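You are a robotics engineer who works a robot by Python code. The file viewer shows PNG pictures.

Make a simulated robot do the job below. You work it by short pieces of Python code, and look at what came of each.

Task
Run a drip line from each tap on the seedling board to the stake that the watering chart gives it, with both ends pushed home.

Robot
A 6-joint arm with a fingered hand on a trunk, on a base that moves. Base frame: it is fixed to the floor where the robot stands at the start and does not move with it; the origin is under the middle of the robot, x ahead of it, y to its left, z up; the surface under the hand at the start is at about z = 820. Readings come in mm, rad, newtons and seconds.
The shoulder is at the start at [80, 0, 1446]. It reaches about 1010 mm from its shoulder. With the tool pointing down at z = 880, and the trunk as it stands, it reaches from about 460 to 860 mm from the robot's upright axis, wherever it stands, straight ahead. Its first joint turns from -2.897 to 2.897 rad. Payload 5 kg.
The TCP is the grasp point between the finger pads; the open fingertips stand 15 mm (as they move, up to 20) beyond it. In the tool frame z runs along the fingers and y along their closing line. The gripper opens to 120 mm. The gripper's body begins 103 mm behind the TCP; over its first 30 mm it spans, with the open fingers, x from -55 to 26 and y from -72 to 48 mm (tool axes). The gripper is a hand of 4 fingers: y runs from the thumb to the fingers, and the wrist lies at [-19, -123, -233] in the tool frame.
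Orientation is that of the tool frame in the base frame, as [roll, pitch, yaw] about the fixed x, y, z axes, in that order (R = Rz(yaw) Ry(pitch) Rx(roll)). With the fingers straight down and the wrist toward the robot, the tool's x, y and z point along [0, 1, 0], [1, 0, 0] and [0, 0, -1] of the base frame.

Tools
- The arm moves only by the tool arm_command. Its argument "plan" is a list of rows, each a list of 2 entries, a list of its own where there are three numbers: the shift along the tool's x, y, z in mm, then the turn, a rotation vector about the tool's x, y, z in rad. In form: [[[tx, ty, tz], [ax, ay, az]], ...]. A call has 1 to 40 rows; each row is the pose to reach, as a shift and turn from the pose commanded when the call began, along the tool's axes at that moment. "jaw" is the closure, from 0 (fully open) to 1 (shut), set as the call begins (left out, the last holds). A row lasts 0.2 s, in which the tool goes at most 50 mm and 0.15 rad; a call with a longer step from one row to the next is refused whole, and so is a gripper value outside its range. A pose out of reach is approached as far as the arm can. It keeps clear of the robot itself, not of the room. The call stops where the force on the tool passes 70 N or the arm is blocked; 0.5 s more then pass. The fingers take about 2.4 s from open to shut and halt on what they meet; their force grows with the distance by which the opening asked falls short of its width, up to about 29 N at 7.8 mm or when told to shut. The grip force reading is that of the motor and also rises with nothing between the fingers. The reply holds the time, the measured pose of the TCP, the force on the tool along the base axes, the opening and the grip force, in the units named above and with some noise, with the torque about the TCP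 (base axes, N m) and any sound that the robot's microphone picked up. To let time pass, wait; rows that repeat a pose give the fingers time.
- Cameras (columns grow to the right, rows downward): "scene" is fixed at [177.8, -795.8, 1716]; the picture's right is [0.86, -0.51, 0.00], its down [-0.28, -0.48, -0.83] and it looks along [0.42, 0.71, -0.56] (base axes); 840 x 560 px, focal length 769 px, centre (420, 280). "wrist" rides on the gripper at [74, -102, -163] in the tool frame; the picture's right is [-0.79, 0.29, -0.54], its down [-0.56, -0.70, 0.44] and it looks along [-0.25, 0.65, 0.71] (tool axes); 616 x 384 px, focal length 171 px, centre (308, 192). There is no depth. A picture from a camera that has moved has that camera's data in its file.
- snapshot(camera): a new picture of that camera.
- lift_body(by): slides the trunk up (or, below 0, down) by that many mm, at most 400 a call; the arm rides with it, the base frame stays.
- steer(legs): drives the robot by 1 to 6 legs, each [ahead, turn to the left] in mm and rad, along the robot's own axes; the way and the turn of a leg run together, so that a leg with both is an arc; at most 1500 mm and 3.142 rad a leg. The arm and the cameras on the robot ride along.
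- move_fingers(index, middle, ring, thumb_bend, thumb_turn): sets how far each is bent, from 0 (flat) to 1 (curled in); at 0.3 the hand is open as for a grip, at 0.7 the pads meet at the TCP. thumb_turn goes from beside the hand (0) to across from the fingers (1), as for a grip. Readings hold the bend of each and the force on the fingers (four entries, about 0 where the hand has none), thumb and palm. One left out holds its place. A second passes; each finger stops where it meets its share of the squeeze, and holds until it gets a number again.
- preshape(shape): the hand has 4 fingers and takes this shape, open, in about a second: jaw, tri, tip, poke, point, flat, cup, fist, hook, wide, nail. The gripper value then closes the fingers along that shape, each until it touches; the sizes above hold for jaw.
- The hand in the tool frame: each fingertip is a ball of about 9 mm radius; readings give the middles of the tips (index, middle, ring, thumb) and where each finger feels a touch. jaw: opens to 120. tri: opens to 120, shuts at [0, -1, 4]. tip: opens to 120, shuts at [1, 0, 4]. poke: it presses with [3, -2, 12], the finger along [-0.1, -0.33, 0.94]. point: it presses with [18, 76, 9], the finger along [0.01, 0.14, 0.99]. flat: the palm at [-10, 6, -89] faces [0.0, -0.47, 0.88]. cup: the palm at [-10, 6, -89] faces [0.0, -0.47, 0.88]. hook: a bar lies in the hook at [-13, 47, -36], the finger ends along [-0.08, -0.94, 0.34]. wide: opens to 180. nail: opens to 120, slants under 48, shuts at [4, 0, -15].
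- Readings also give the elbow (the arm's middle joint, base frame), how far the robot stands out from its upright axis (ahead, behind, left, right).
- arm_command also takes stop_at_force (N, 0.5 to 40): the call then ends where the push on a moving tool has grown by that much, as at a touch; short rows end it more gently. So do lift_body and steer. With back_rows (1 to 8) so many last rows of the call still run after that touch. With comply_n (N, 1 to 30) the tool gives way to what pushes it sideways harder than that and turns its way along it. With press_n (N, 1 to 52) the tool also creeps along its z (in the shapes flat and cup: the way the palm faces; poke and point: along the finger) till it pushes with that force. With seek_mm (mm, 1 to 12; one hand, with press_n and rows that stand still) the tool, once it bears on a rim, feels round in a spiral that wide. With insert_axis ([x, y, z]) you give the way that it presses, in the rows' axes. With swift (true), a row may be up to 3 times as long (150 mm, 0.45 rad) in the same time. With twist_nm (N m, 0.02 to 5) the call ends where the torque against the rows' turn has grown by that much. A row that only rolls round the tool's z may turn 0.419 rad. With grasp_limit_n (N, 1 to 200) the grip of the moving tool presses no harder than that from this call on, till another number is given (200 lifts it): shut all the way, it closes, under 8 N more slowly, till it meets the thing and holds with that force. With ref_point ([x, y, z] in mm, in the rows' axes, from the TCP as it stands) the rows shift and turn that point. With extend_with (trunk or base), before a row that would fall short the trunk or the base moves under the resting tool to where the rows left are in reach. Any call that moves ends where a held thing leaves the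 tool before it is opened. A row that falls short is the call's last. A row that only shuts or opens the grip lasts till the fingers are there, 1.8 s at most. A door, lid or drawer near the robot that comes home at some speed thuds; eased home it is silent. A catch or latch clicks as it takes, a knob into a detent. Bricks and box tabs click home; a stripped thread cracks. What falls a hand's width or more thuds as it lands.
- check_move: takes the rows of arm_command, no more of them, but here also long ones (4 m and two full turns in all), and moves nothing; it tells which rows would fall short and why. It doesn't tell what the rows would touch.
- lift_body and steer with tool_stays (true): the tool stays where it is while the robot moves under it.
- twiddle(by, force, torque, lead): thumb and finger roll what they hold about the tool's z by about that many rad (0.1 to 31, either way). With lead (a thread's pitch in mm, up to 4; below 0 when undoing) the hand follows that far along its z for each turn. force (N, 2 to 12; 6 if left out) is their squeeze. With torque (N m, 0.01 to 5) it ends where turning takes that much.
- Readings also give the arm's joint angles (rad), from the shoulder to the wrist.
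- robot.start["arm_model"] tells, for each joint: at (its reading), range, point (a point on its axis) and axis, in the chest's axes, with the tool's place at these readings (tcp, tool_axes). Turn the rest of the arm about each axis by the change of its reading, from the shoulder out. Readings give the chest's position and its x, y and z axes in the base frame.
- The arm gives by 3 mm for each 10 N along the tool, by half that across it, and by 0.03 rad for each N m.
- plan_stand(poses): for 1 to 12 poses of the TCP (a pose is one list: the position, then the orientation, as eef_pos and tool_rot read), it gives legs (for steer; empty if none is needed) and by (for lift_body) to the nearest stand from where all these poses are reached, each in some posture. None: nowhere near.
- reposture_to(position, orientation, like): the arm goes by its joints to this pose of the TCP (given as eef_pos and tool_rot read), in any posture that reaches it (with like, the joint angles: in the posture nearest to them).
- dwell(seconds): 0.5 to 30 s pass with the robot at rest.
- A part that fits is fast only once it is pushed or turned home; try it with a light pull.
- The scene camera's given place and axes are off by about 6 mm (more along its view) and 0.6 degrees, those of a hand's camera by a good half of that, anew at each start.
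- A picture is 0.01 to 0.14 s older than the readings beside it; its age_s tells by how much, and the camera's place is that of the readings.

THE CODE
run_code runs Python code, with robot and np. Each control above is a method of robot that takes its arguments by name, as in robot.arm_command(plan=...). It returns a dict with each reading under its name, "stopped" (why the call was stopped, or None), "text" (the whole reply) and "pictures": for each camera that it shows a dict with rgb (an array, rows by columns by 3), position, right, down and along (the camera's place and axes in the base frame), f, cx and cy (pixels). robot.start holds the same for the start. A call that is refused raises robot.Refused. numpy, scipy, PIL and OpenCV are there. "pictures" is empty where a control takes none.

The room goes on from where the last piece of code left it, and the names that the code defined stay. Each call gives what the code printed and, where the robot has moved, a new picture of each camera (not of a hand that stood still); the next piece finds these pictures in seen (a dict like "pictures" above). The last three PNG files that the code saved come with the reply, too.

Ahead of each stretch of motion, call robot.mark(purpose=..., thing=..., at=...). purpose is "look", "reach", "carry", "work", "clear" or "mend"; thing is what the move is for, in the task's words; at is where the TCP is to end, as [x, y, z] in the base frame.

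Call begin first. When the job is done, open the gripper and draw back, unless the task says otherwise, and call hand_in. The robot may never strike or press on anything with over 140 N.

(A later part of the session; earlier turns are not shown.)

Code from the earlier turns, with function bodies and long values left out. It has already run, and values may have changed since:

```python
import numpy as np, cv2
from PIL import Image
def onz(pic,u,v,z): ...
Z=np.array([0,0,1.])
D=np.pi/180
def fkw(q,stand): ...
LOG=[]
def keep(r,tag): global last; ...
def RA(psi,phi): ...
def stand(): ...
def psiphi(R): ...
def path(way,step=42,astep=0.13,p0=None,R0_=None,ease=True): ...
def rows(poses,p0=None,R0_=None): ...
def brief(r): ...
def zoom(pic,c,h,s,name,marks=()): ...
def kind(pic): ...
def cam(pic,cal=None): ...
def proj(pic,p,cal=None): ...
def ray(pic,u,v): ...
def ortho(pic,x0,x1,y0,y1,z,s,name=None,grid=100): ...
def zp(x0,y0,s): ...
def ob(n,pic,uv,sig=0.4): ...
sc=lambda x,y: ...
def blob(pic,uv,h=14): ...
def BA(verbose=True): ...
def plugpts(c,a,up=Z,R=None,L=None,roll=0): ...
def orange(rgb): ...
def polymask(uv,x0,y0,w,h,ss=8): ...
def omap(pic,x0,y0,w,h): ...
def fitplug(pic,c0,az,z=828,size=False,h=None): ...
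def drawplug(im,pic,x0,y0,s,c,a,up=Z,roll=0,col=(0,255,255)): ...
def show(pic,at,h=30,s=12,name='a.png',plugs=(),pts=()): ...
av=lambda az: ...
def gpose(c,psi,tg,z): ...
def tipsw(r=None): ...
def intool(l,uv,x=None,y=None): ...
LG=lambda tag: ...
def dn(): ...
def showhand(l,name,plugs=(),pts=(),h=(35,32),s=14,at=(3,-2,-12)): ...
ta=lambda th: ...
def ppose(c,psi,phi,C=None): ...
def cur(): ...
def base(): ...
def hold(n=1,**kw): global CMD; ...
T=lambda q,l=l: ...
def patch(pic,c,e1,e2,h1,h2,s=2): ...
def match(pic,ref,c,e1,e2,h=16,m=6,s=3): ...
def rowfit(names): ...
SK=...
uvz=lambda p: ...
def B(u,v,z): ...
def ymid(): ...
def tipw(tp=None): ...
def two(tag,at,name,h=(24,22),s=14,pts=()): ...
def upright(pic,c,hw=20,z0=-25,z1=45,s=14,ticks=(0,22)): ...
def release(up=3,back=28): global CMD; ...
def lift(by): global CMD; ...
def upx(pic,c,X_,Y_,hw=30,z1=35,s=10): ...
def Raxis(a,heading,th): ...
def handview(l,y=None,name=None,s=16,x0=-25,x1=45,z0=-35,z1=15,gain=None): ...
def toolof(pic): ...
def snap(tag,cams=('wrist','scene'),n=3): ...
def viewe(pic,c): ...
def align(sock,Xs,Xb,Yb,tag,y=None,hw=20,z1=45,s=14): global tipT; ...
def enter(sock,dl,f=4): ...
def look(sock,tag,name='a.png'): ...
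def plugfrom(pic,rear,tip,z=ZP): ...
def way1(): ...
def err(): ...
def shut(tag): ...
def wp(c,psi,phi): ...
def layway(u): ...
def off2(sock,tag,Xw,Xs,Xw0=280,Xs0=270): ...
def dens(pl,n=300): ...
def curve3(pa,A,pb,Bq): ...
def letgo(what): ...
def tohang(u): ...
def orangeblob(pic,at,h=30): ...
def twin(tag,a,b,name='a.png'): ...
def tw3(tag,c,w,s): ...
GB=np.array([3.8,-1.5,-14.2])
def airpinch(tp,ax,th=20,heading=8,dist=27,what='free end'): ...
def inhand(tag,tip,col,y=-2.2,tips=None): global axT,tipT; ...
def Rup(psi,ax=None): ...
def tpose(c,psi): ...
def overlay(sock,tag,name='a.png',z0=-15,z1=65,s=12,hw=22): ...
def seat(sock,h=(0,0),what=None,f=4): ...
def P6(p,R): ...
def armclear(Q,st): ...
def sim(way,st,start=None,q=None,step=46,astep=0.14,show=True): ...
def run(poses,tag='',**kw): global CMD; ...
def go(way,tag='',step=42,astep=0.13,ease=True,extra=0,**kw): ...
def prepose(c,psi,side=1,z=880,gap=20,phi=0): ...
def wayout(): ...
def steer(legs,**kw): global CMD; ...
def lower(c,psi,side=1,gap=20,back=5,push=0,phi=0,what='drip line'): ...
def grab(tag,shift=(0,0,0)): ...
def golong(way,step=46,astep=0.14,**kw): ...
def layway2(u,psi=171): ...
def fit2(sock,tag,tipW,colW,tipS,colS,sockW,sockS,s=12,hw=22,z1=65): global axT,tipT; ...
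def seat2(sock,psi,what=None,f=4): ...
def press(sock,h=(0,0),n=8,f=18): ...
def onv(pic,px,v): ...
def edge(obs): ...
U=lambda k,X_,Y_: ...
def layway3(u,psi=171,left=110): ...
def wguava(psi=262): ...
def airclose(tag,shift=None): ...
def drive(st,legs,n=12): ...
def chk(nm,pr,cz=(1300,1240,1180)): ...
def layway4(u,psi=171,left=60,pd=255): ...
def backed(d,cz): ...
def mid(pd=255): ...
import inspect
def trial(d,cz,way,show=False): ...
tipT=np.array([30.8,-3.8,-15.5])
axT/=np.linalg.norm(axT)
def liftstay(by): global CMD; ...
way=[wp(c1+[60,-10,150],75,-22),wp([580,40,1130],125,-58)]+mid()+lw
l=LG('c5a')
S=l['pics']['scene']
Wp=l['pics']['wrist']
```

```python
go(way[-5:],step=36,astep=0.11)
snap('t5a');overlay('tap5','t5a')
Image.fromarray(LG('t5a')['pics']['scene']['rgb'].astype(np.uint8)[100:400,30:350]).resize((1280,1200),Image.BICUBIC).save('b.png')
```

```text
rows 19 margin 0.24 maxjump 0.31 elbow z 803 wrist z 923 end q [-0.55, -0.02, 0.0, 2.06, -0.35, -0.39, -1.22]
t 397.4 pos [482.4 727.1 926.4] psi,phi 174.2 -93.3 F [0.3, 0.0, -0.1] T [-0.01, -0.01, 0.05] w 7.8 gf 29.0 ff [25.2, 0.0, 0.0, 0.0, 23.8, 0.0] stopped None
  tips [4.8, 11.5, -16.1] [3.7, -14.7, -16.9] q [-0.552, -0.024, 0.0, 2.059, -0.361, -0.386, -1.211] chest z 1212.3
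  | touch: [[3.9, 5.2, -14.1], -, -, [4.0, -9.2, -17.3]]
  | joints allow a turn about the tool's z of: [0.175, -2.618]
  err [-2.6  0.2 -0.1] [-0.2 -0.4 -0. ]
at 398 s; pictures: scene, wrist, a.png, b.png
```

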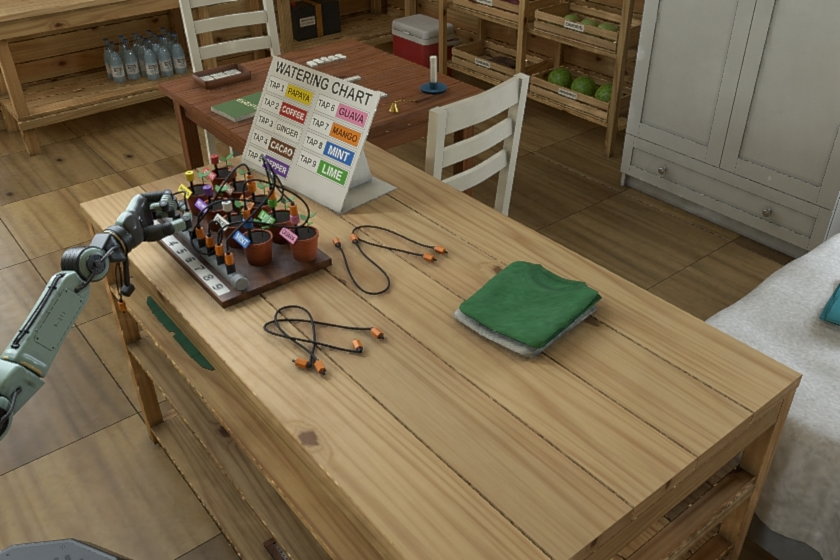

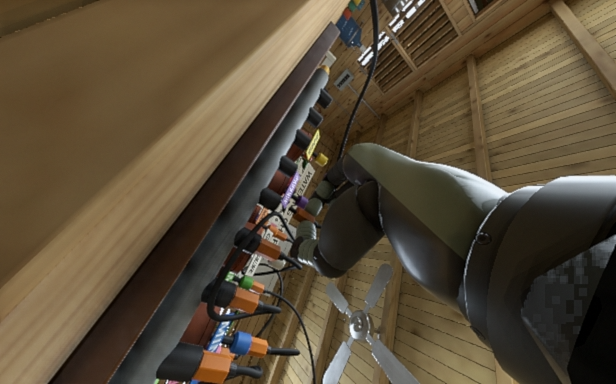

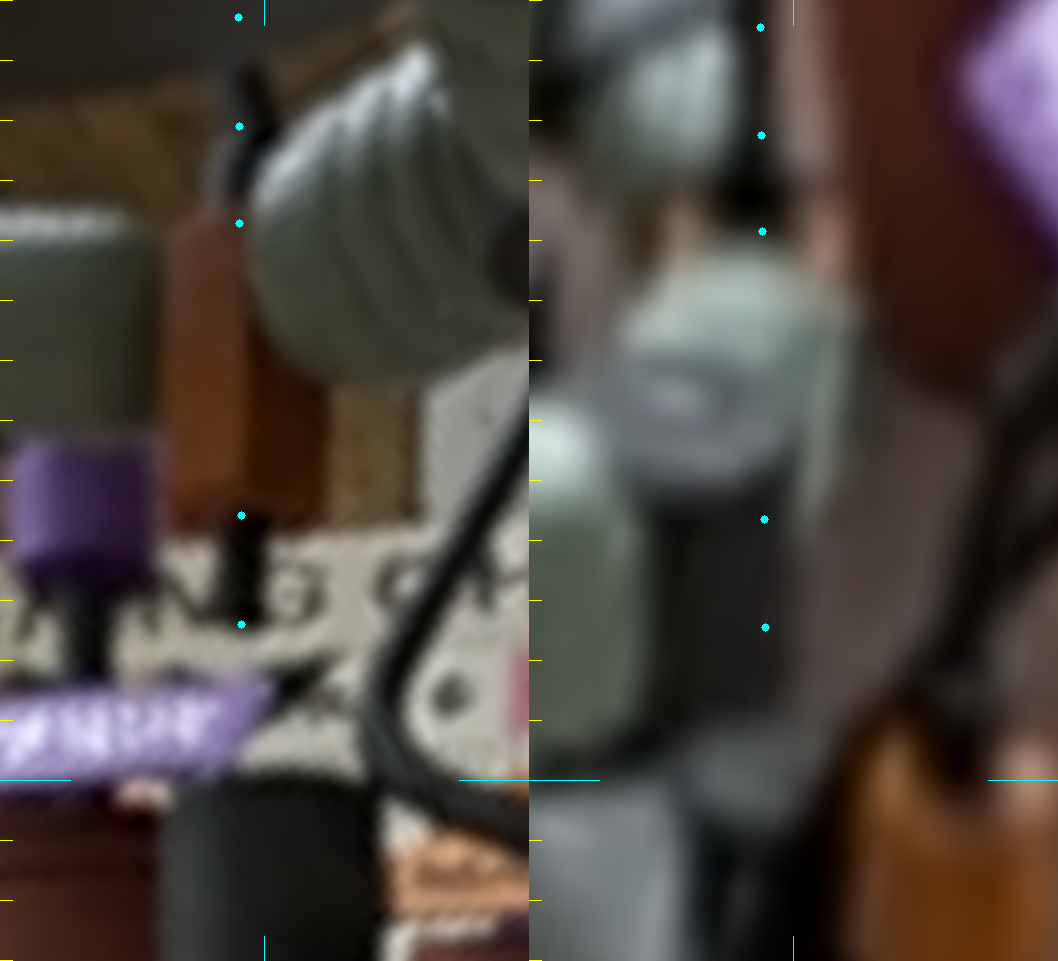

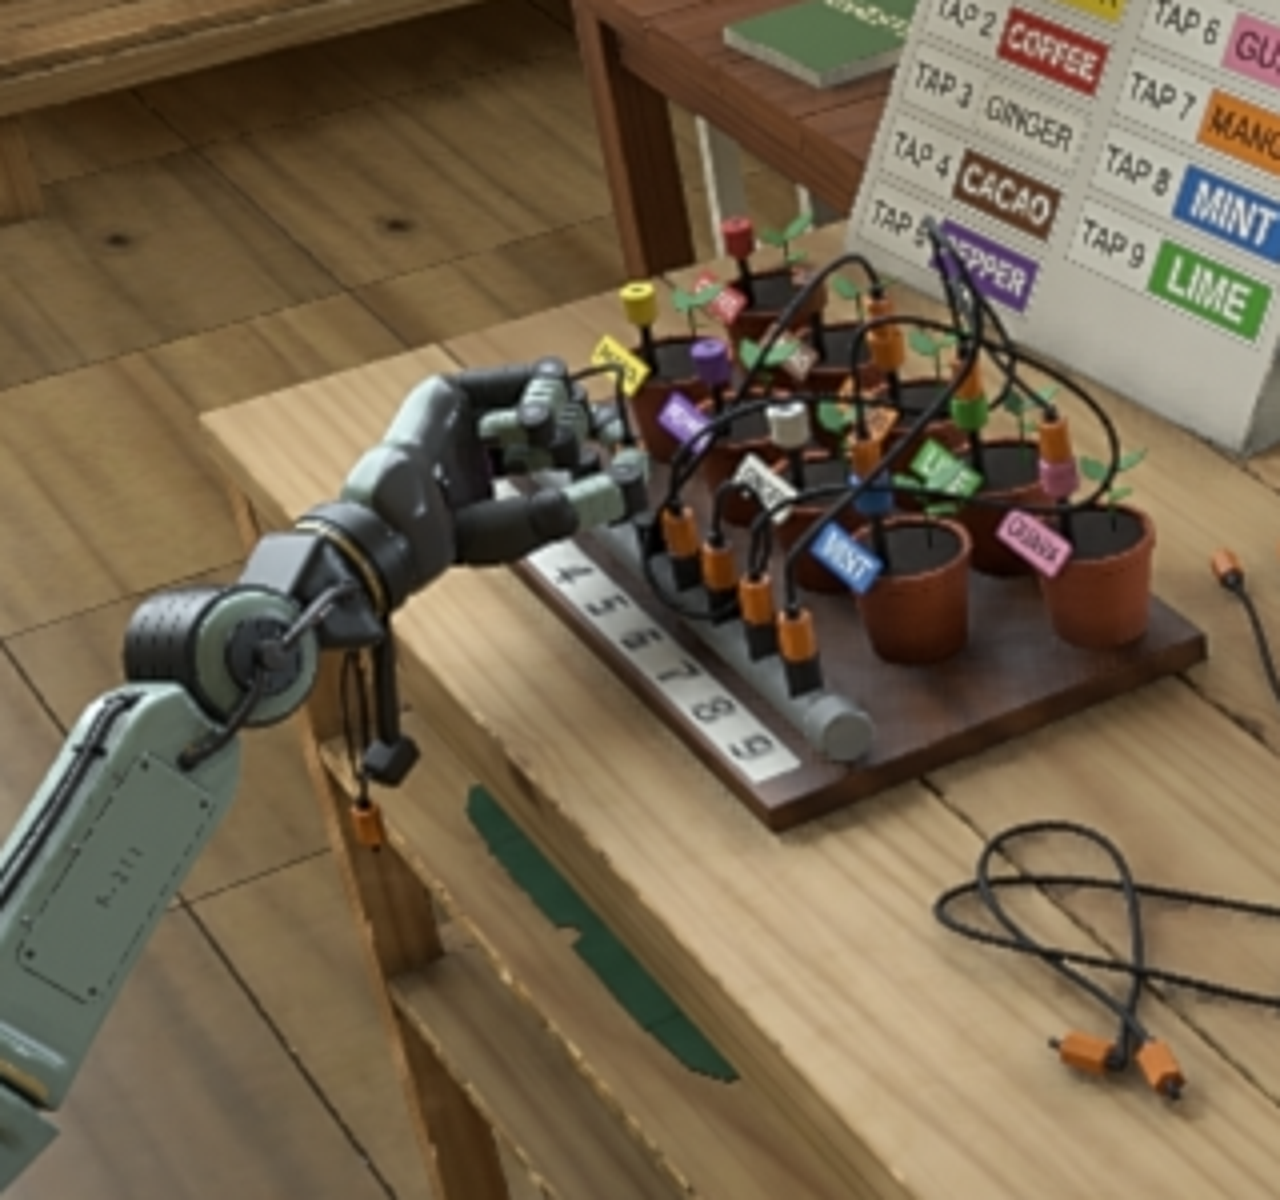

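```python
def fit1(sock,tag,tipW,colW,s=12,hw=22,z1=65,tips=None):
    """as fit2, but the depth from the plane between the pads"""
    global tipT,axT
    l=LG(tag);pic=l['pics']['wrist'];tips=l['tips'] if tips is None else tips
    n=tips[0]-tips[3];n=n/np.linalg.norm(n);m=(tips[0]+tips[3])/2;out=[]
    for w in (tipW,colW):
        _,x,y=upx(pic,SK[sock],w[0],w[1],hw,z1,s);o,d=ray(pic,x,y);o=l['R'].T@(o-l['pos']);d=l['R'].T@d
        out.append(o+d*((m-o)@n/(d@n)))
    tipT=out[0];axT=(out[0]-out[1])/np.linalg.norm(out[0]-out[1]);ax=l['R']@axT
    print('tip off',l['pos']+l['R']@tipT-SK[sock],'lean %.1f'%(np.arccos(-ax[2])/D),'tipT',tipT,'pitch %.1f side %.1f'%(np.arctan2(axT[2],axT[0])/D,np.arcsin(axT[1])/D))
fit1('tap5','t5a',(241,624),(241,223))
overlay('tap5','t5a',name='a.png')
l=LG('t5a')
ims=[]
for k in ('wrist','scene'):
    im=upright(l['pics'][k],SK['tap5'],hw=40,z0=-30,z1=70,s=8,ticks=(0,)).astype(float)
    ims.append((255*(im/200).clip(0,1)**0.55).astype(np.uint8))
Image.fromarray(np.hstack(ims)).save('b.png')
```

```text
tip off [-0.8  1.8 13.1] lean 4.7 tipT [ 30.4  -2.8 -14.1] pitch 0.7 side -2.4
at 398 s; pictures: a.png, b.png
```

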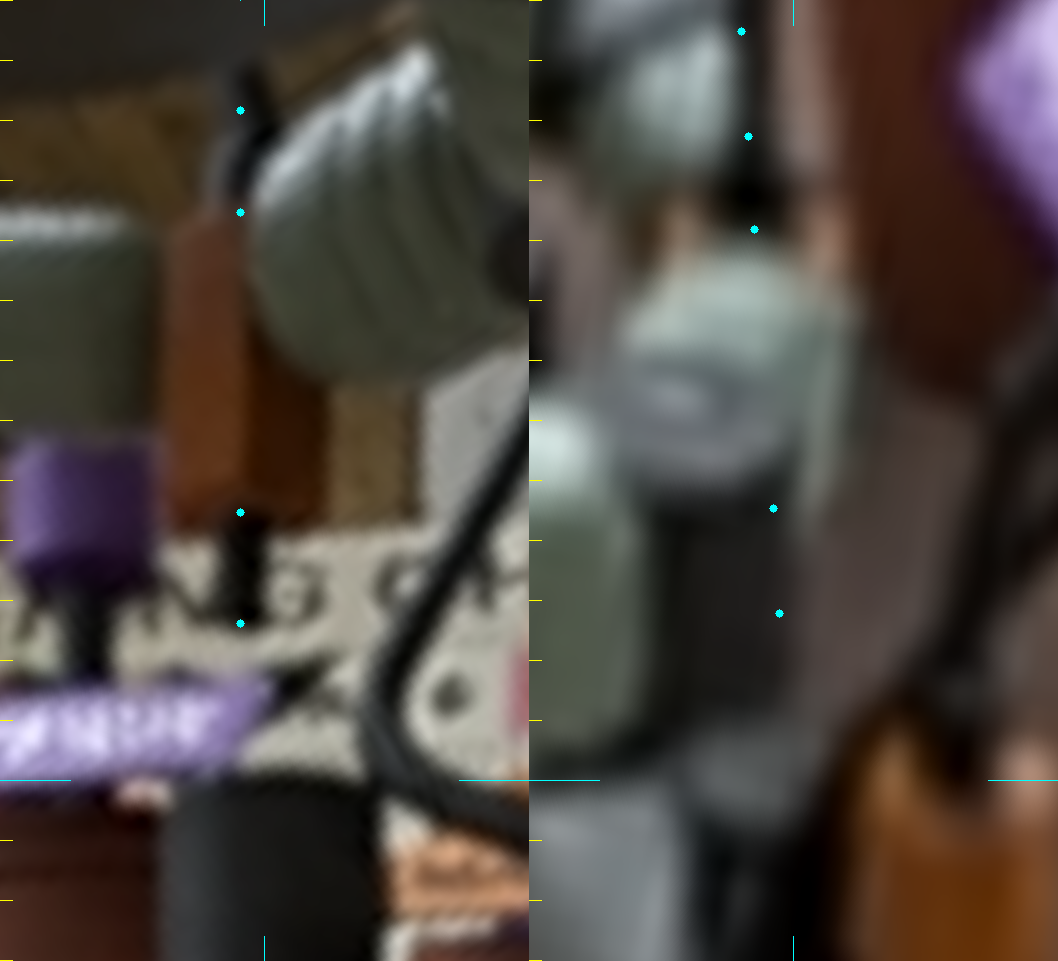

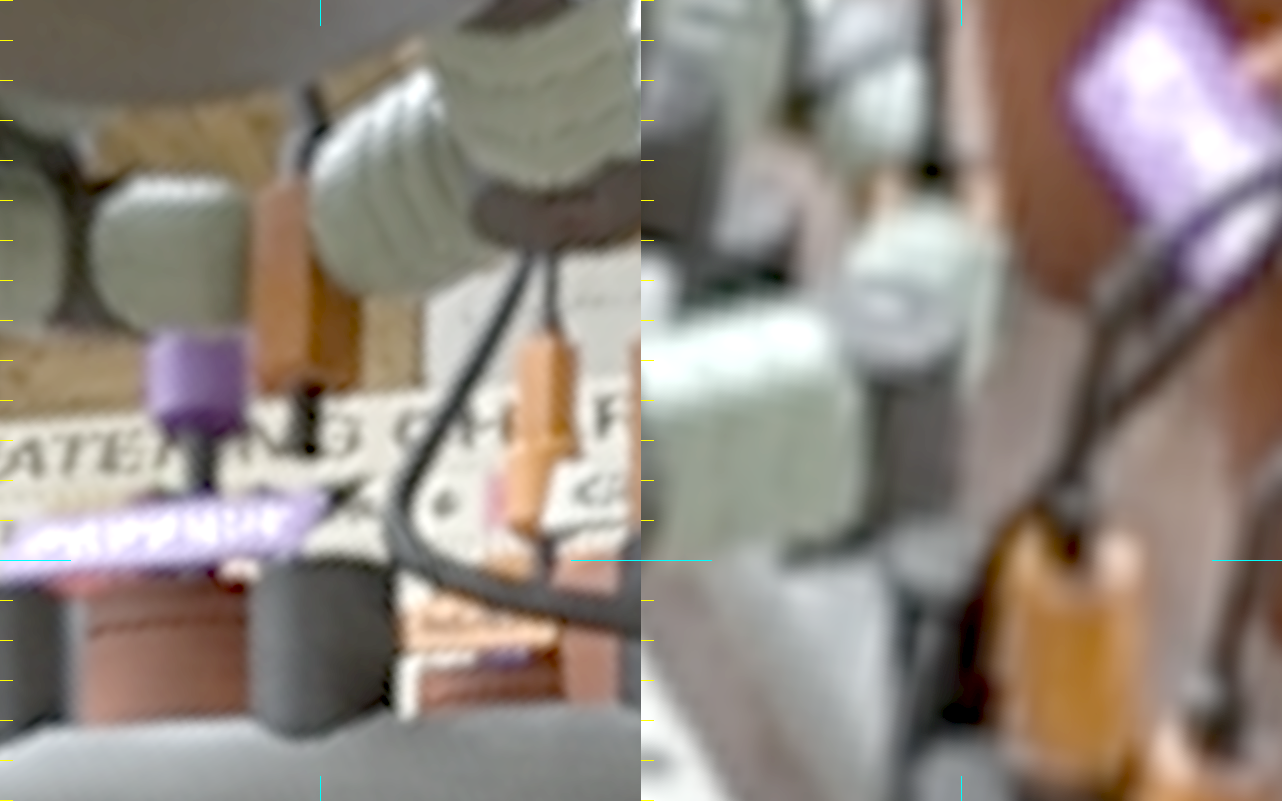

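```python
fit1('tap5','t5a',(235,624),(235,223))
d=seat2('tap5',174,what='drip line into tap 5')
snap('t5b');overlay('tap5','t5b')
```

```text
tip off [-1.6  1.9 12.8] lean 4.7 tipT [ 30.6  -2.8 -15. ] pitch 0.7 side -2.4
rows 8 margin 0.49 maxjump 0.07 elbow z 805 wrist z 920 end q [-0.54, -0.02, 0.0, 2.05, -0.27, -0.46, -1.29]
t 400.0 pos [486.1 727.2 910.3] psi,phi 174.1 -89.2 F [0.7, 0.1, -1.4] T [-0.02, -0.05, 0.01] w 8.0 gf 28.7 ff [25.4, 0.0, 0.1, 0.0, 23.7, 0.0] stopped stopped in row 8: the force on the tool changed by as much as was asked; the commanded pose now lies on the row's line, as far along as the tool got
  tips [4.8, 11.5, -16.1] [3.7, -14.7, -16.9] q [-0.545, -0.014, 0.0, 2.065, -0.274, -0.478, -1.288] chest z 1212.2
  | touch: [[4.8, 4.8, -15.1], -, -, [3.6, -9.5, -16.9]]
  | joints allow a turn about the tool's z of: [0.175, -2.443]
  | stopped in row 8: the force on the tool changed by as much as was asked; the commanded pose now lies on the row's line, as far along as the tool got
tip rel [-0.4 -0.2 -1. ] axis [-0.0, 0.0, -1.0]
at 400 s; pictures: scene, wrist, a.png
```

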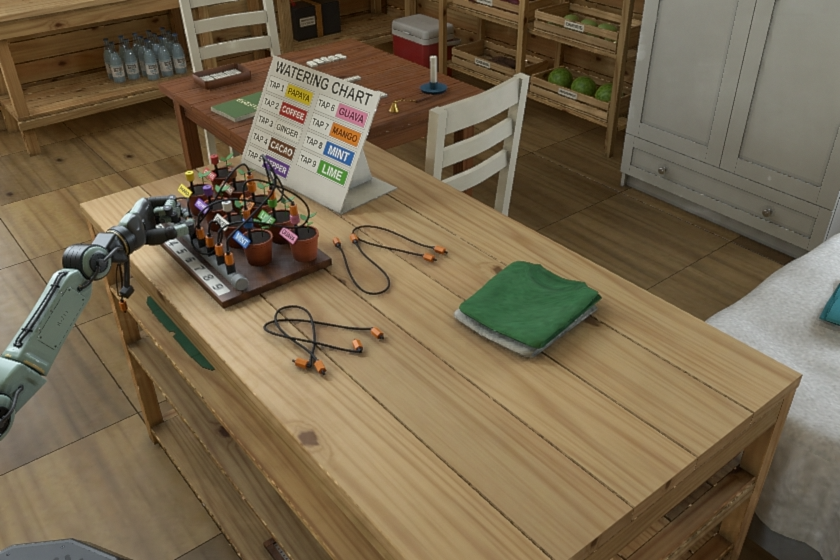

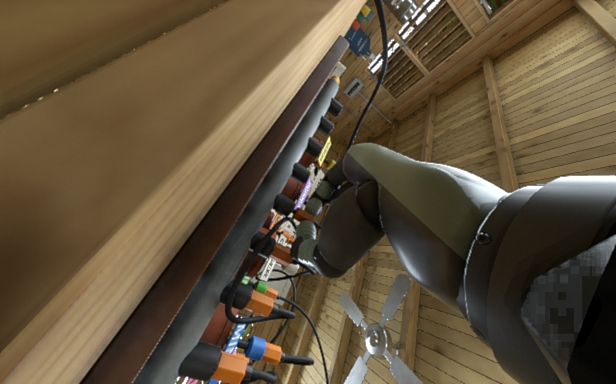

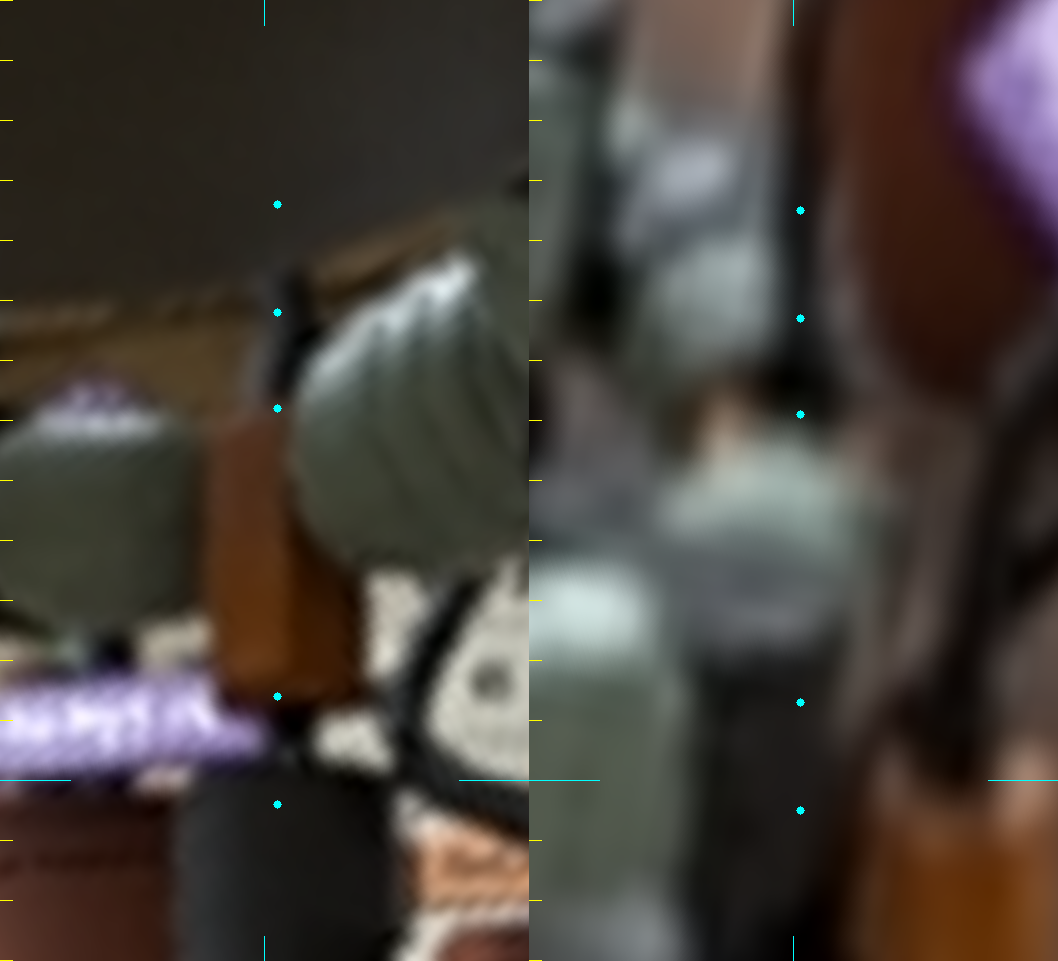

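```python
ok=press('tap5')
snap('t5c');overlay('tap5','t5c')
```

```text
rows 8 margin 0.50 maxjump 0.01 elbow z 805 wrist z 926 end q [-0.54, -0.02, 0.0, 2.06, -0.26, -0.48, -1.3]
t 401.9 pos [484.8 728.  901.3] psi,phi 174.1 -89.8 F [0.5, 0.5, 16.3] T [0.07, 0.26, 0.05] w 7.8 gf 28.9 ff [25.1, 0.0, 0.0, 0.0, 23.0, 0.1] stopped None
  tips [4.8, 11.5, -16.1] [2.6, -15.1, -16.5] q [-0.545, -0.023, 0.0, 2.035, -0.3, -0.431, -1.255] chest z 1211.5
  | mean force: [0.57, 1.09, 10.7]
  | touch: [[4.5, 5.6, -15.5], -, -, [2.6, -8.2, -16.5]]
  | joints allow a turn about the tool's z of: [0.175, -2.618]
  | heard: snap
tip rel [ -1.4   0.9 -10.1] SNAP
at 402 s; pictures: scene, wrist, a.png
```

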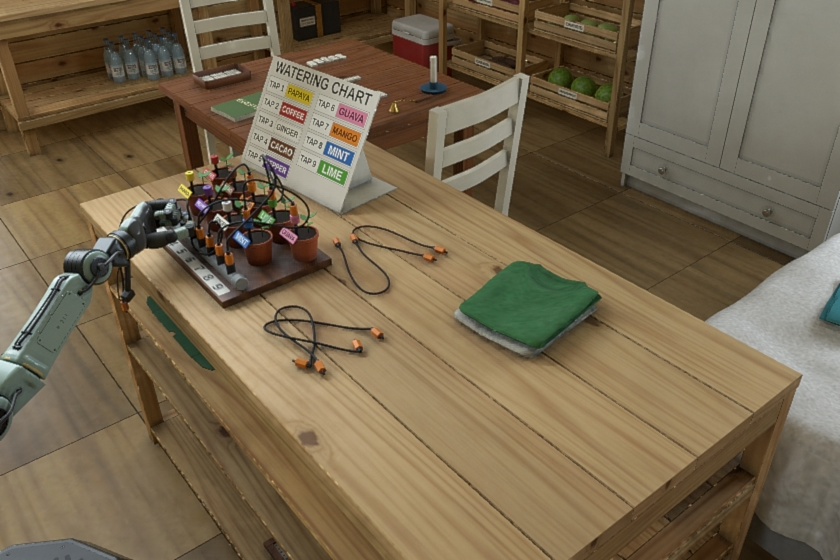

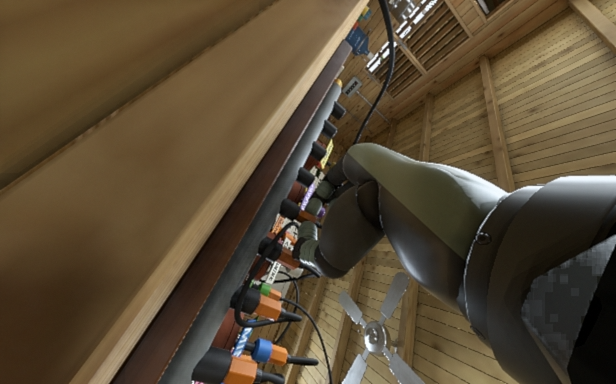

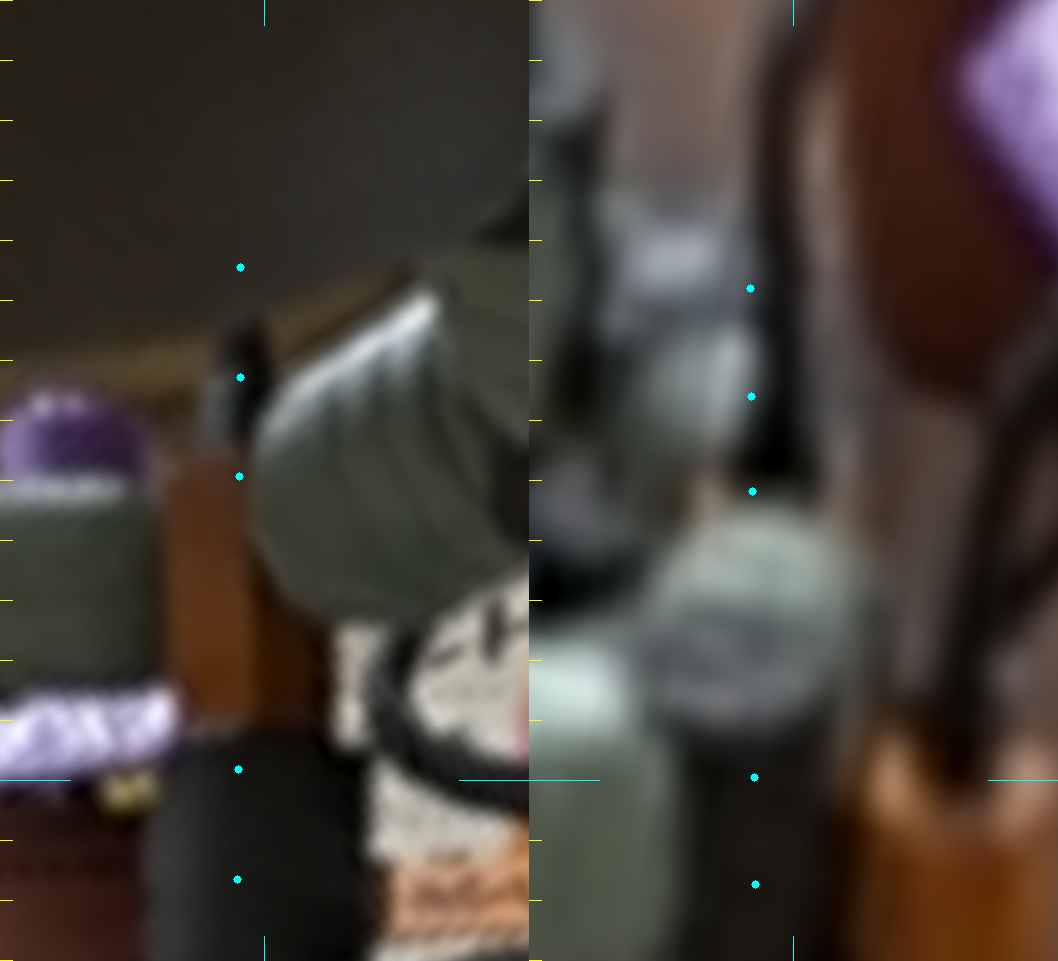

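```python
S=LG('t5c')['pics']['scene']
for v in (-140,-150,-160,-175): print(uvz(onv(S,121.5,307,v)))
for l in LOG:
    if l['tag'] and l['tag'] not in ('',): 
        if LOG.index(l)>len(LOG)-75 if False else True: pass
tags=[(i,l['tag']) for i,l in enumerate(LOG) if l['tag']]
for i,t in tags[-45:]:
    l=LOG[i];print(i,t,uvz(l['pos']),np.round(psiphi(l['R']),0))
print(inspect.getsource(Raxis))
```

```text
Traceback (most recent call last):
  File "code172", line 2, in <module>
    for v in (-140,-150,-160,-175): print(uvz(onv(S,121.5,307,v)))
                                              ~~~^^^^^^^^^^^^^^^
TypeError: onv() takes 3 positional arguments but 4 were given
at 402 s; pictures: none, as the robot has not moved
```

```python
S=LG('t5c')['pics']['scene']
for v in (-140,-150,-160,-175): print(onv(S,(121.5,307),v))
tags=[(i,l['tag']) for i,l in enumerate(LOG) if l['tag']]
for i,t in tags[-40:]:
    l=LOG[i];print(i,t,uvz(l['pos']),np.round(psiphi(l['R']),0))
```

```text
[302.6 920.5 614.7]
[299.  874.1 644.6]
[295.4 827.6 674.5]
[290.1 758.  719.4]
79 fr7b [  12.6 -196.7 1247.8] [194. -86.]
80 ab7b [-88.9   9.9 922.7] [171. -84.]
81 in7 [-88.2   9.8 904.9] [171. -78.]
82 in7b [-89.8  10.  895.9] [171. -78.]
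83 hg7 [ -87.2 -193.8  672.5] [188. -66.]
84 hg7 [ -87.2 -193.8  672.5] [188. -66.]
85 hg7b [-123.6  -94.7  620.4] [188. -71.]
86 hg7c [-122.4  -95.4  617.1] [188. -71.]
87 abmango [-177.4  167.9  982.3] [171. -74.]
88 inmango [-178.2  166.3  958.9] [171. -74.]
89 inmango2 [-178.2  166.3  958.9] [171. -74.]
90 coil [-170.2  -77.3  987.1] [176. -74.]
91 coil2 [-170.2  -77.3  987.1] [176. -74.]
92 pre6 [679.5 470.  875.5] [125. -35.]
93 dn6 [680.6 502.9 820.6] [125. -35.]
94 gr6 [680.2 502.4 820.2] [125. -35.]
95 sl6 [657.3 384.5 817.4] [115.   3.]
96 lf6 [657.1 383.5 896.5] [115.   3.]
97 ab6 [-132.7    6.5  924.1] [171. -89.]
98 in6 [-134.2    6.7  911.8] [171. -92.]
99 in6b [-134.9    8.1  905.1] [171. -92.]
100 hg6a [-202.8 -241.2  835.7] [188. -64.]
101 hg6 [-202.8 -241.2  835.7] [188. -64.]
102 hg6b [-274.3 -131.2  677. ] [200. -69.]
103 hg6c [-274.1 -131.4  676.7] [200. -69.]
104 rg [  68.   163.9 1033.6] [260. -70.]
105 rg2 [  68.   163.9 1033.6] [260. -70.]
106 abguava [ -6.3 156.3 979.2] [262. -64.]
107 inguava [ -7.2 155.  964.8] [262. -64.]
108 inguava2 [ -5.5 154.4 956.6] [262. -65.]
109 outg [109.1 142.6 989.3] [262. -64.]
110 S1 [210.1 203.7 982.3] [184. -58.]
111 pre5 [533.7  24.3 882.1] [56.  0.]
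112 dn5 [560.7  41.5 814.4] [55.  0.]
113 pre5 [560.7  41.5 814.4] [55.  0.]
114 lf5 [562.   40.9 847.5] [55.  0.]
115 c5a [-229.1 -173.7 1245.4] [255. -93.]
116 t5a [-179.1   11.5  925.1] [174. -93.]
117 t5b [-176.8   15.6  909.2] [174. -89.]
118 t5c [-178.9   12.   902.6] [174. -90.]
at 402 s; pictures: none, as the robot has not moved
```

```python
for v in (-140,-150,-160,-175): print(uvz(onv(S,(121.5,307),v)))
Wp=LG('t5c')['pics']['wrist']
for px in [(356,143),(372,113),(388,80),(392,50),(385,15)]:
    print([uvz(onz(Wp,*px,z)).round(0).tolist() for z in (925,900,870,840)])
# earlier retreat rows
for i in (99,100): print(LOG[i].keys())
```

```text
[-394.6 -140.   614.7]
[-349.1 -150.   644.6]
[-303.6 -160.   674.5]
[-235.4 -175.   719.4]
[[-333.0, -1.0, 925.0], [-279.0, -44.0, 900.0], [-216.0, -96.0, 870.0], [-152.0, -148.0, 840.0]]
[[-393.0, -18.0, 925.0], [-325.0, -57.0, 900.0], [-243.0, -104.0, 870.0], [-161.0, -151.0, 840.0]]
[[-474.0, -34.0, 925.0], [-386.0, -69.0, 900.0], [-280.0, -111.0, 870.0], [-174.0, -153.0, 840.0]]
[[-637.0, -15.0, 925.0], [-508.0, -55.0, 900.0], [-354.0, -103.0, 870.0], [-199.0, -150.0, 840.0]]
[[-1412.0, 153.0, 925.0], [-1091.0, 71.0, 900.0], [-705.0, -26.0, 870.0], [-319.0, -124.0, 840.0]]
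dict_keys(['tag', 'pics', 'pos', 'R', 'tips'])
dict_keys(['tag', 'pics', 'pos', 'R', 'tips'])
at 402 s; pictures: none, as the robot has not moved
```

```python
def backout(u,ut,zt,what,psi=174):
    p0,Rc=cur()
    way=[(p0-30*Rc[:,2],Rc),(B(u+8,-120,915),RA(psi,-88)),(B(u+3,-225,885),RA(psi+6,-76)),(B(ut+62,-243,zt+150),RA(188,-64))]
    return way
way=backout(-180,-320,670,'x');t=sim(way,stand())
Rp=Raxis([0,0,-1],15,19)
sim(way+[(B(-320,-140,660)-32*Rp[:,2],Rp),(B(-320,-140,660),Rp)],stand())
```

```text
rows 9 margin 0.04 maxjump 0.13 elbow z 803 wrist z 916 end q [-1.11, -0.32, 0.0, 2.39, -0.46, -0.93, -0.85]
   clearance 115 [-121. -268.  916.]
rows 14 margin 0.04 maxjump 0.18 elbow z 803 wrist z 754 end q [-0.86, -0.15, 0.0, 1.69, -0.2, -0.24, -1.16]
   clearance 115 [-120. -267.  916.]
at 402 s; pictures: none, as the robot has not moved
```

```python
def backout(u,ut,zt,psi=174,dz=110,dv=-228,du=50):
    p0,Rc=cur()
    return [(p0-30*Rc[:,2],Rc),(B(u+8,-120,915),RA(psi,-88)),(B(u-5,-205,880),RA(psi+6,-78)),(B(ut+du,dv,zt+dz),RA(188,-66))]
for dz in (130,110,80):
    way=backout(-180,-320,670,dz=dz);t=sim(way,stand())
    # where the twin would be in the wrist picture
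    p,R=way[-1];Wp=LG('t5c')['pics']['wrist'];l=LG('t5c')
    for tw in (B(-305,-160,675),B(-349,-150,645)):
        q=l['pos']+l['R']@(R.T@(tw-p));print('   px',proj(Wp,q),'tool',R.T@(tw-p))
```

```text
rows 9 margin 0.10 maxjump 0.13 elbow z 803 wrist z 913 end q [-1.09, -0.31, 0.0, 2.29, -0.5, -0.83, -0.83]
   clearance 115 [-120. -267.  916.]
   px [234.7 200.8] tool [ 86.5  35.  113. ]
   px [234.1 181.6] tool [109.9  79.  134.3]
rows 9 margin 0.11 maxjump 0.13 elbow z 803 wrist z 893 end q [-1.09, -0.32, 0.0, 2.24, -0.53, -0.78, -0.78]
   clearance 116 [-121. -268.  916.]
   px [245.6 204.8] tool [ 68.3  35.  104.8]
   px [243.8 185.1] tool [ 91.6  79.  126.2]
rows 10 margin 0.10 maxjump 0.13 elbow z 803 wrist z 863 end q [-1.09, -0.34, 0.0, 2.16, -0.59, -0.7, -0.71]
   clearance 115 [-120. -267.  916.]
   px [262.1 210.9] tool [40.9 35.  92.6]
   px [258.3 190.4] tool [ 64.2  79.  114. ]
at 402 s; pictures: none, as the robot has not moved
```

```python
letgo('drip line in tap 5')
way=backout(-180,-320,670,dz=115)
robot.mark(purpose='reach',thing='free end of the line from tap 5',at=[float(v) for v in way[-1][0]])
go(way,step=38,jaw=0.7)
snap('hg5')
Image.fromarray(LG('hg5')['pics']['scene']['rgb'].astype(np.uint8)[100:400,30:350]).resize((1280,1200),Image.BICUBIC).save('b.png')
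```

```text
t 403.1 pos [485.3 727.9 903.3] psi,phi 174.1 -89.4 F [0.9, -1.5, 1.8] T [0.01, 0.02, 0.04] w 8.0 gf 28.4 ff [25.5, 0.1, 0.1, 0.0, 24.6, 0.1] stopped None
  tips [4.8, 11.5, -16.1] [3.4, -15.2, -17.0] q [-0.546, -0.021, 0.0, 2.049, -0.29, -0.456, -1.269] chest z 1211.0
  | mean force: [0.36, 0.19, 8.06]
  | touch: [[3.5, 4.7, -14.4], -, -, [3.2, -8.1, -16.7]]
  | joints allow a turn about the tool's z of: [0.175, -2.618]
t 404.6 pos [484.9 727.7 902.4] psi,phi 174.1 -89.3 F [-0.4, 0.6, 0.1] T [0.0, 0.02, 0.0] w 27.5 gf 0.0 ff [0.1, 0.0, 0.1, 0.1, 0.0, 0.0] stopped None
  tips [4.3, 23.7, -14.8] [2.5, -22.6, -16.2] q [-0.546, -0.021, 0.0, 2.046, -0.293, -0.454, -1.267] chest z 1211.2
  | mean force: [-0.21, -0.1, 1.29]
  | joints allow a turn about the tool's z of: [0.175, -2.618]
rows 11 margin 0.09 maxjump 0.12 elbow z 802 wrist z 898 end q [-1.1, -0.32, 0.0, 2.26, -0.53, -0.79, -0.79]
t 406.7 pos [278.6 703.5 887.8] psi,phi 178.9 -80.1 F [0.2, -0.1, 0.3] T [-0.01, 0.03, 0.02] w 36.5 gf 0.0 ff [0.0, 0.0, 0.0, 0.0, 0.1, 0.1] stopped None
  tips [3.0, 28.2, -15.0] [2.6, -28.1, -17.0] q [-0.988, -0.401, 0.0, 2.457, -0.707, -0.775, -0.846] chest z 1211.2
  | out of reach, approached as far as the arm can: row 7 (row 7: the arm would meet the robot's body; short by 21.0 mm and 0.07 rad)
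  | joints allow a turn about the tool's z of: [0.0, -1.571]
  err [ 45.8 -81.4 102.8] [  8.7 -14.1   2.8]
at 407 s; pictures: scene, wrist, b.png
```

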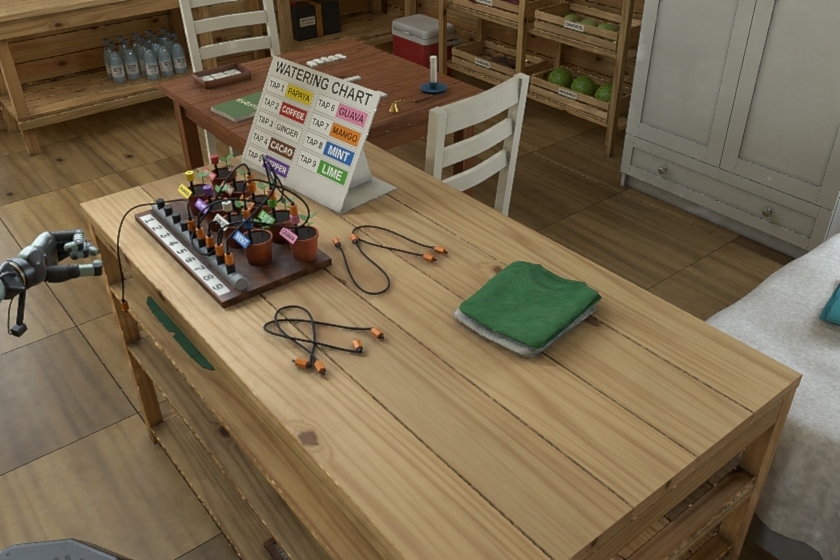

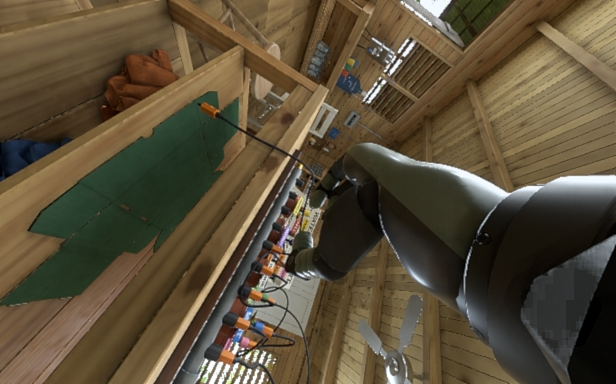

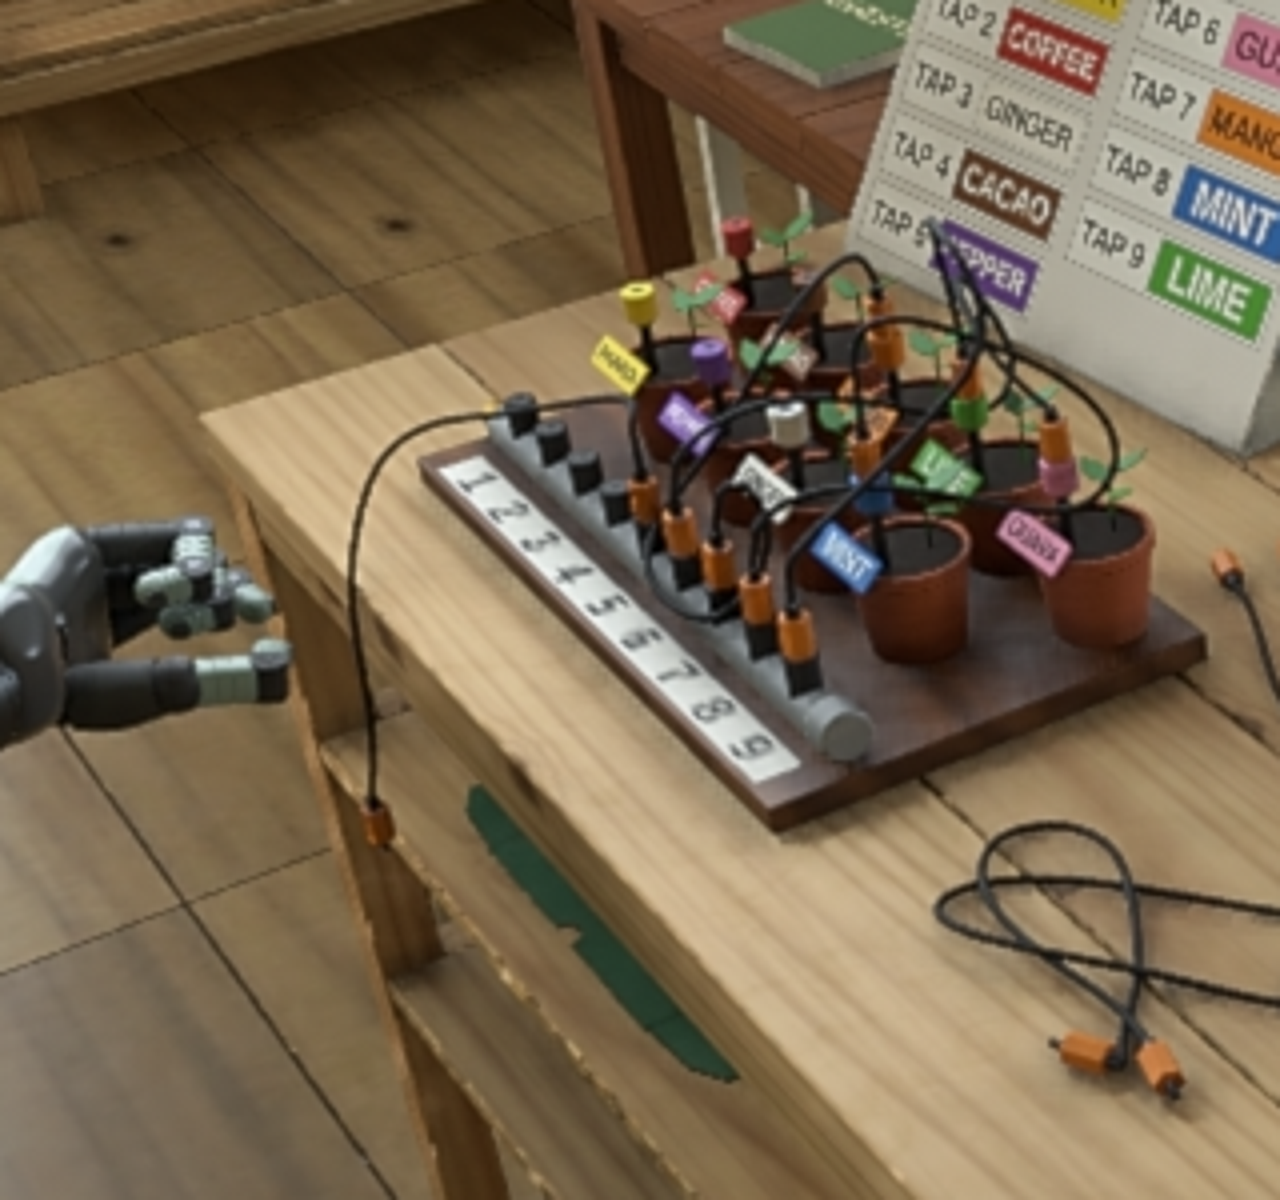

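```python
CMD=None
print(last['text'][:1500])
c=twin('hg5',(208,109),(124.3,306.5))
```

```text
time_s: 406.7
eef_pos: [278.6, 703.5, 887.8]
tool_rot: [3.125, 1.398, 3.106]
ft_force: [0.2, -0.1, 0.3]
torque: [-0.01, 0.03, 0.02]
grip_width: 36.5
gripper_force: 0.0
shape: nail
bend: [0.69, 0.93, 0.95, 0.48, 1.0]
finger forces: [0.0, 0.0, 0.0, 0.0, 0.1, 0.1]
fingertips: [[3.0, 28.2, -15.0], [-11.2, -4.9, -56.5], [-33.3, -8.1, -65.2], [2.6, -28.1, -17.0]]
joint angles: [-0.988, -0.401, 0.0, 2.457, -0.707, -0.775, -0.846]
elbow: [-91.7, 297.9, 820.6]
out of reach, approached as far as the arm can: row 7 (row 7: the arm would meet the robot's body; short by 21.0 mm and 0.07 rad)
joints allow a turn about the tool's z of: [0.0, -1.571]
trunk travel left (down, up): [-491.0, 349.0]
robot x, y, heading: [-116.9, 401.3, 0.122]
stands out: [428.0, 296.0, 338.0, 338.0]
chest position: [-115.0, 399.4, 1211.2]
chest axes: [[0.9925, 0.1225, 0.0001], [-0.1225, 0.9925, 0.0001], [-0.0001, -0.0002, 1.0]]
centre [-295.  -155.5  679.6] [array([-0.6, -0.2]), array([-0. , -0.2])]
at 407 s; pictures: a.png
```

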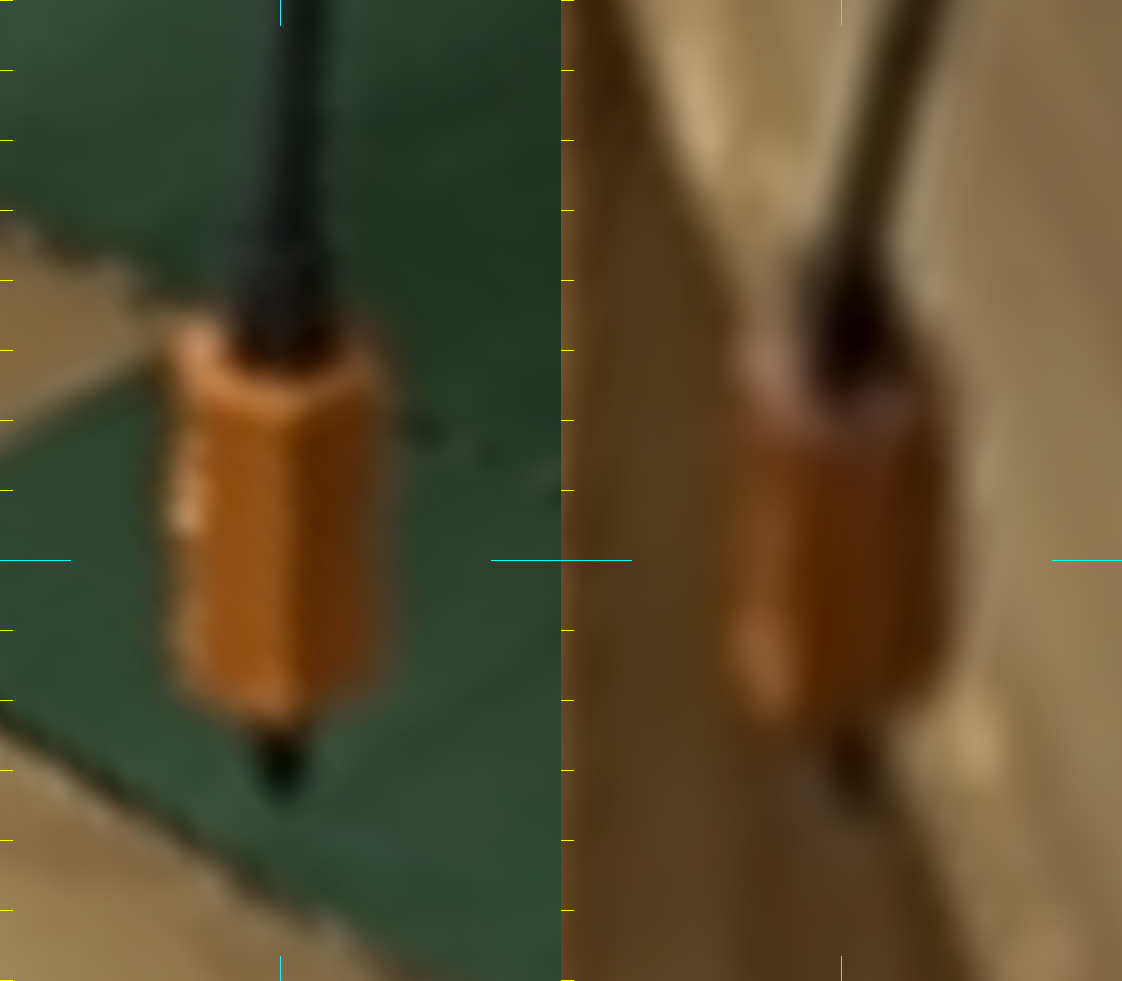

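```python
tp=tw3('hg5',c,(281,797),(850,800));cl=tw3('hg5',c,(279,355),(850,360));ax=(tp-cl)/np.linalg.norm(tp-cl);print(ax)
def chk(way,step=42,astep=0.13):
    p0,Rb=base();ps=path(way,step,astep,p0,Rb)
    r=robot.check_move(plan=rows(ps,p0,Rb));print(r['text'] if isinstance(r,dict) else r);return r
def pinchpose(tp,ax,th=19,heading=12,dist=25.5):
    R=Raxis(ax,heading,th);g=tp-dist*ax;return g-R@GB,R
for hd in (12,25):
    p,R=pinchpose(tp,ax,19,hd)
    way=[(B(-235,-200,820),RA(185,-72)),(p-R[:,2]*50+15*Z,R),(p-R[:,2]*25,R),(p,R)]
    sim(way,stand());chk(way)
```

```text
[-295.6 -154.7  661.9] [array([-0.1, -0. ]), array([0., 0.])]
[-295.7 -154.7  693.4] [array([-0.2, -0. ]), array([-0., -0.])]
[ 0. -0. -1.]
rows 7 margin 0.14 maxjump 0.14 elbow z 804 wrist z 781 end q [-0.86, -0.19, 0.0, 1.81, -0.31, -0.33, -1.05]
   clearance 163 [-161. -345.  781.]
every row is in reach
fingertips at the last pose, as now bent (base frame): [[294.0, 848.0, 686.0], [268.0, 809.0, 713.0], [267.0, 806.0, 737.0], [304.0, 793.0, 688.0]]
rows 7 margin 0.14 maxjump 0.48 elbow z 804 wrist z 782 end q [-0.68, -0.19, 0.0, 1.81, 0.75, -0.43, -2.15]
   clearance 128 [-122. -310.  782.]
would fall short: row 5, 6 (row 5: the arm would meet the robot's body; short by 31.0 mm and 0.122 rad; another posture of the arm reaches the last pose; with extend_with the robot looks for a place from which the rows are in reach)
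fingertips at the last pose, as now bent (base frame): [[288.0, 846.0, 686.0], [271.0, 801.0, 713.0], [271.0, 798.0, 737.0], [310.0, 794.0, 688.0]]
at 407 s; pictures: scene, wrist
```

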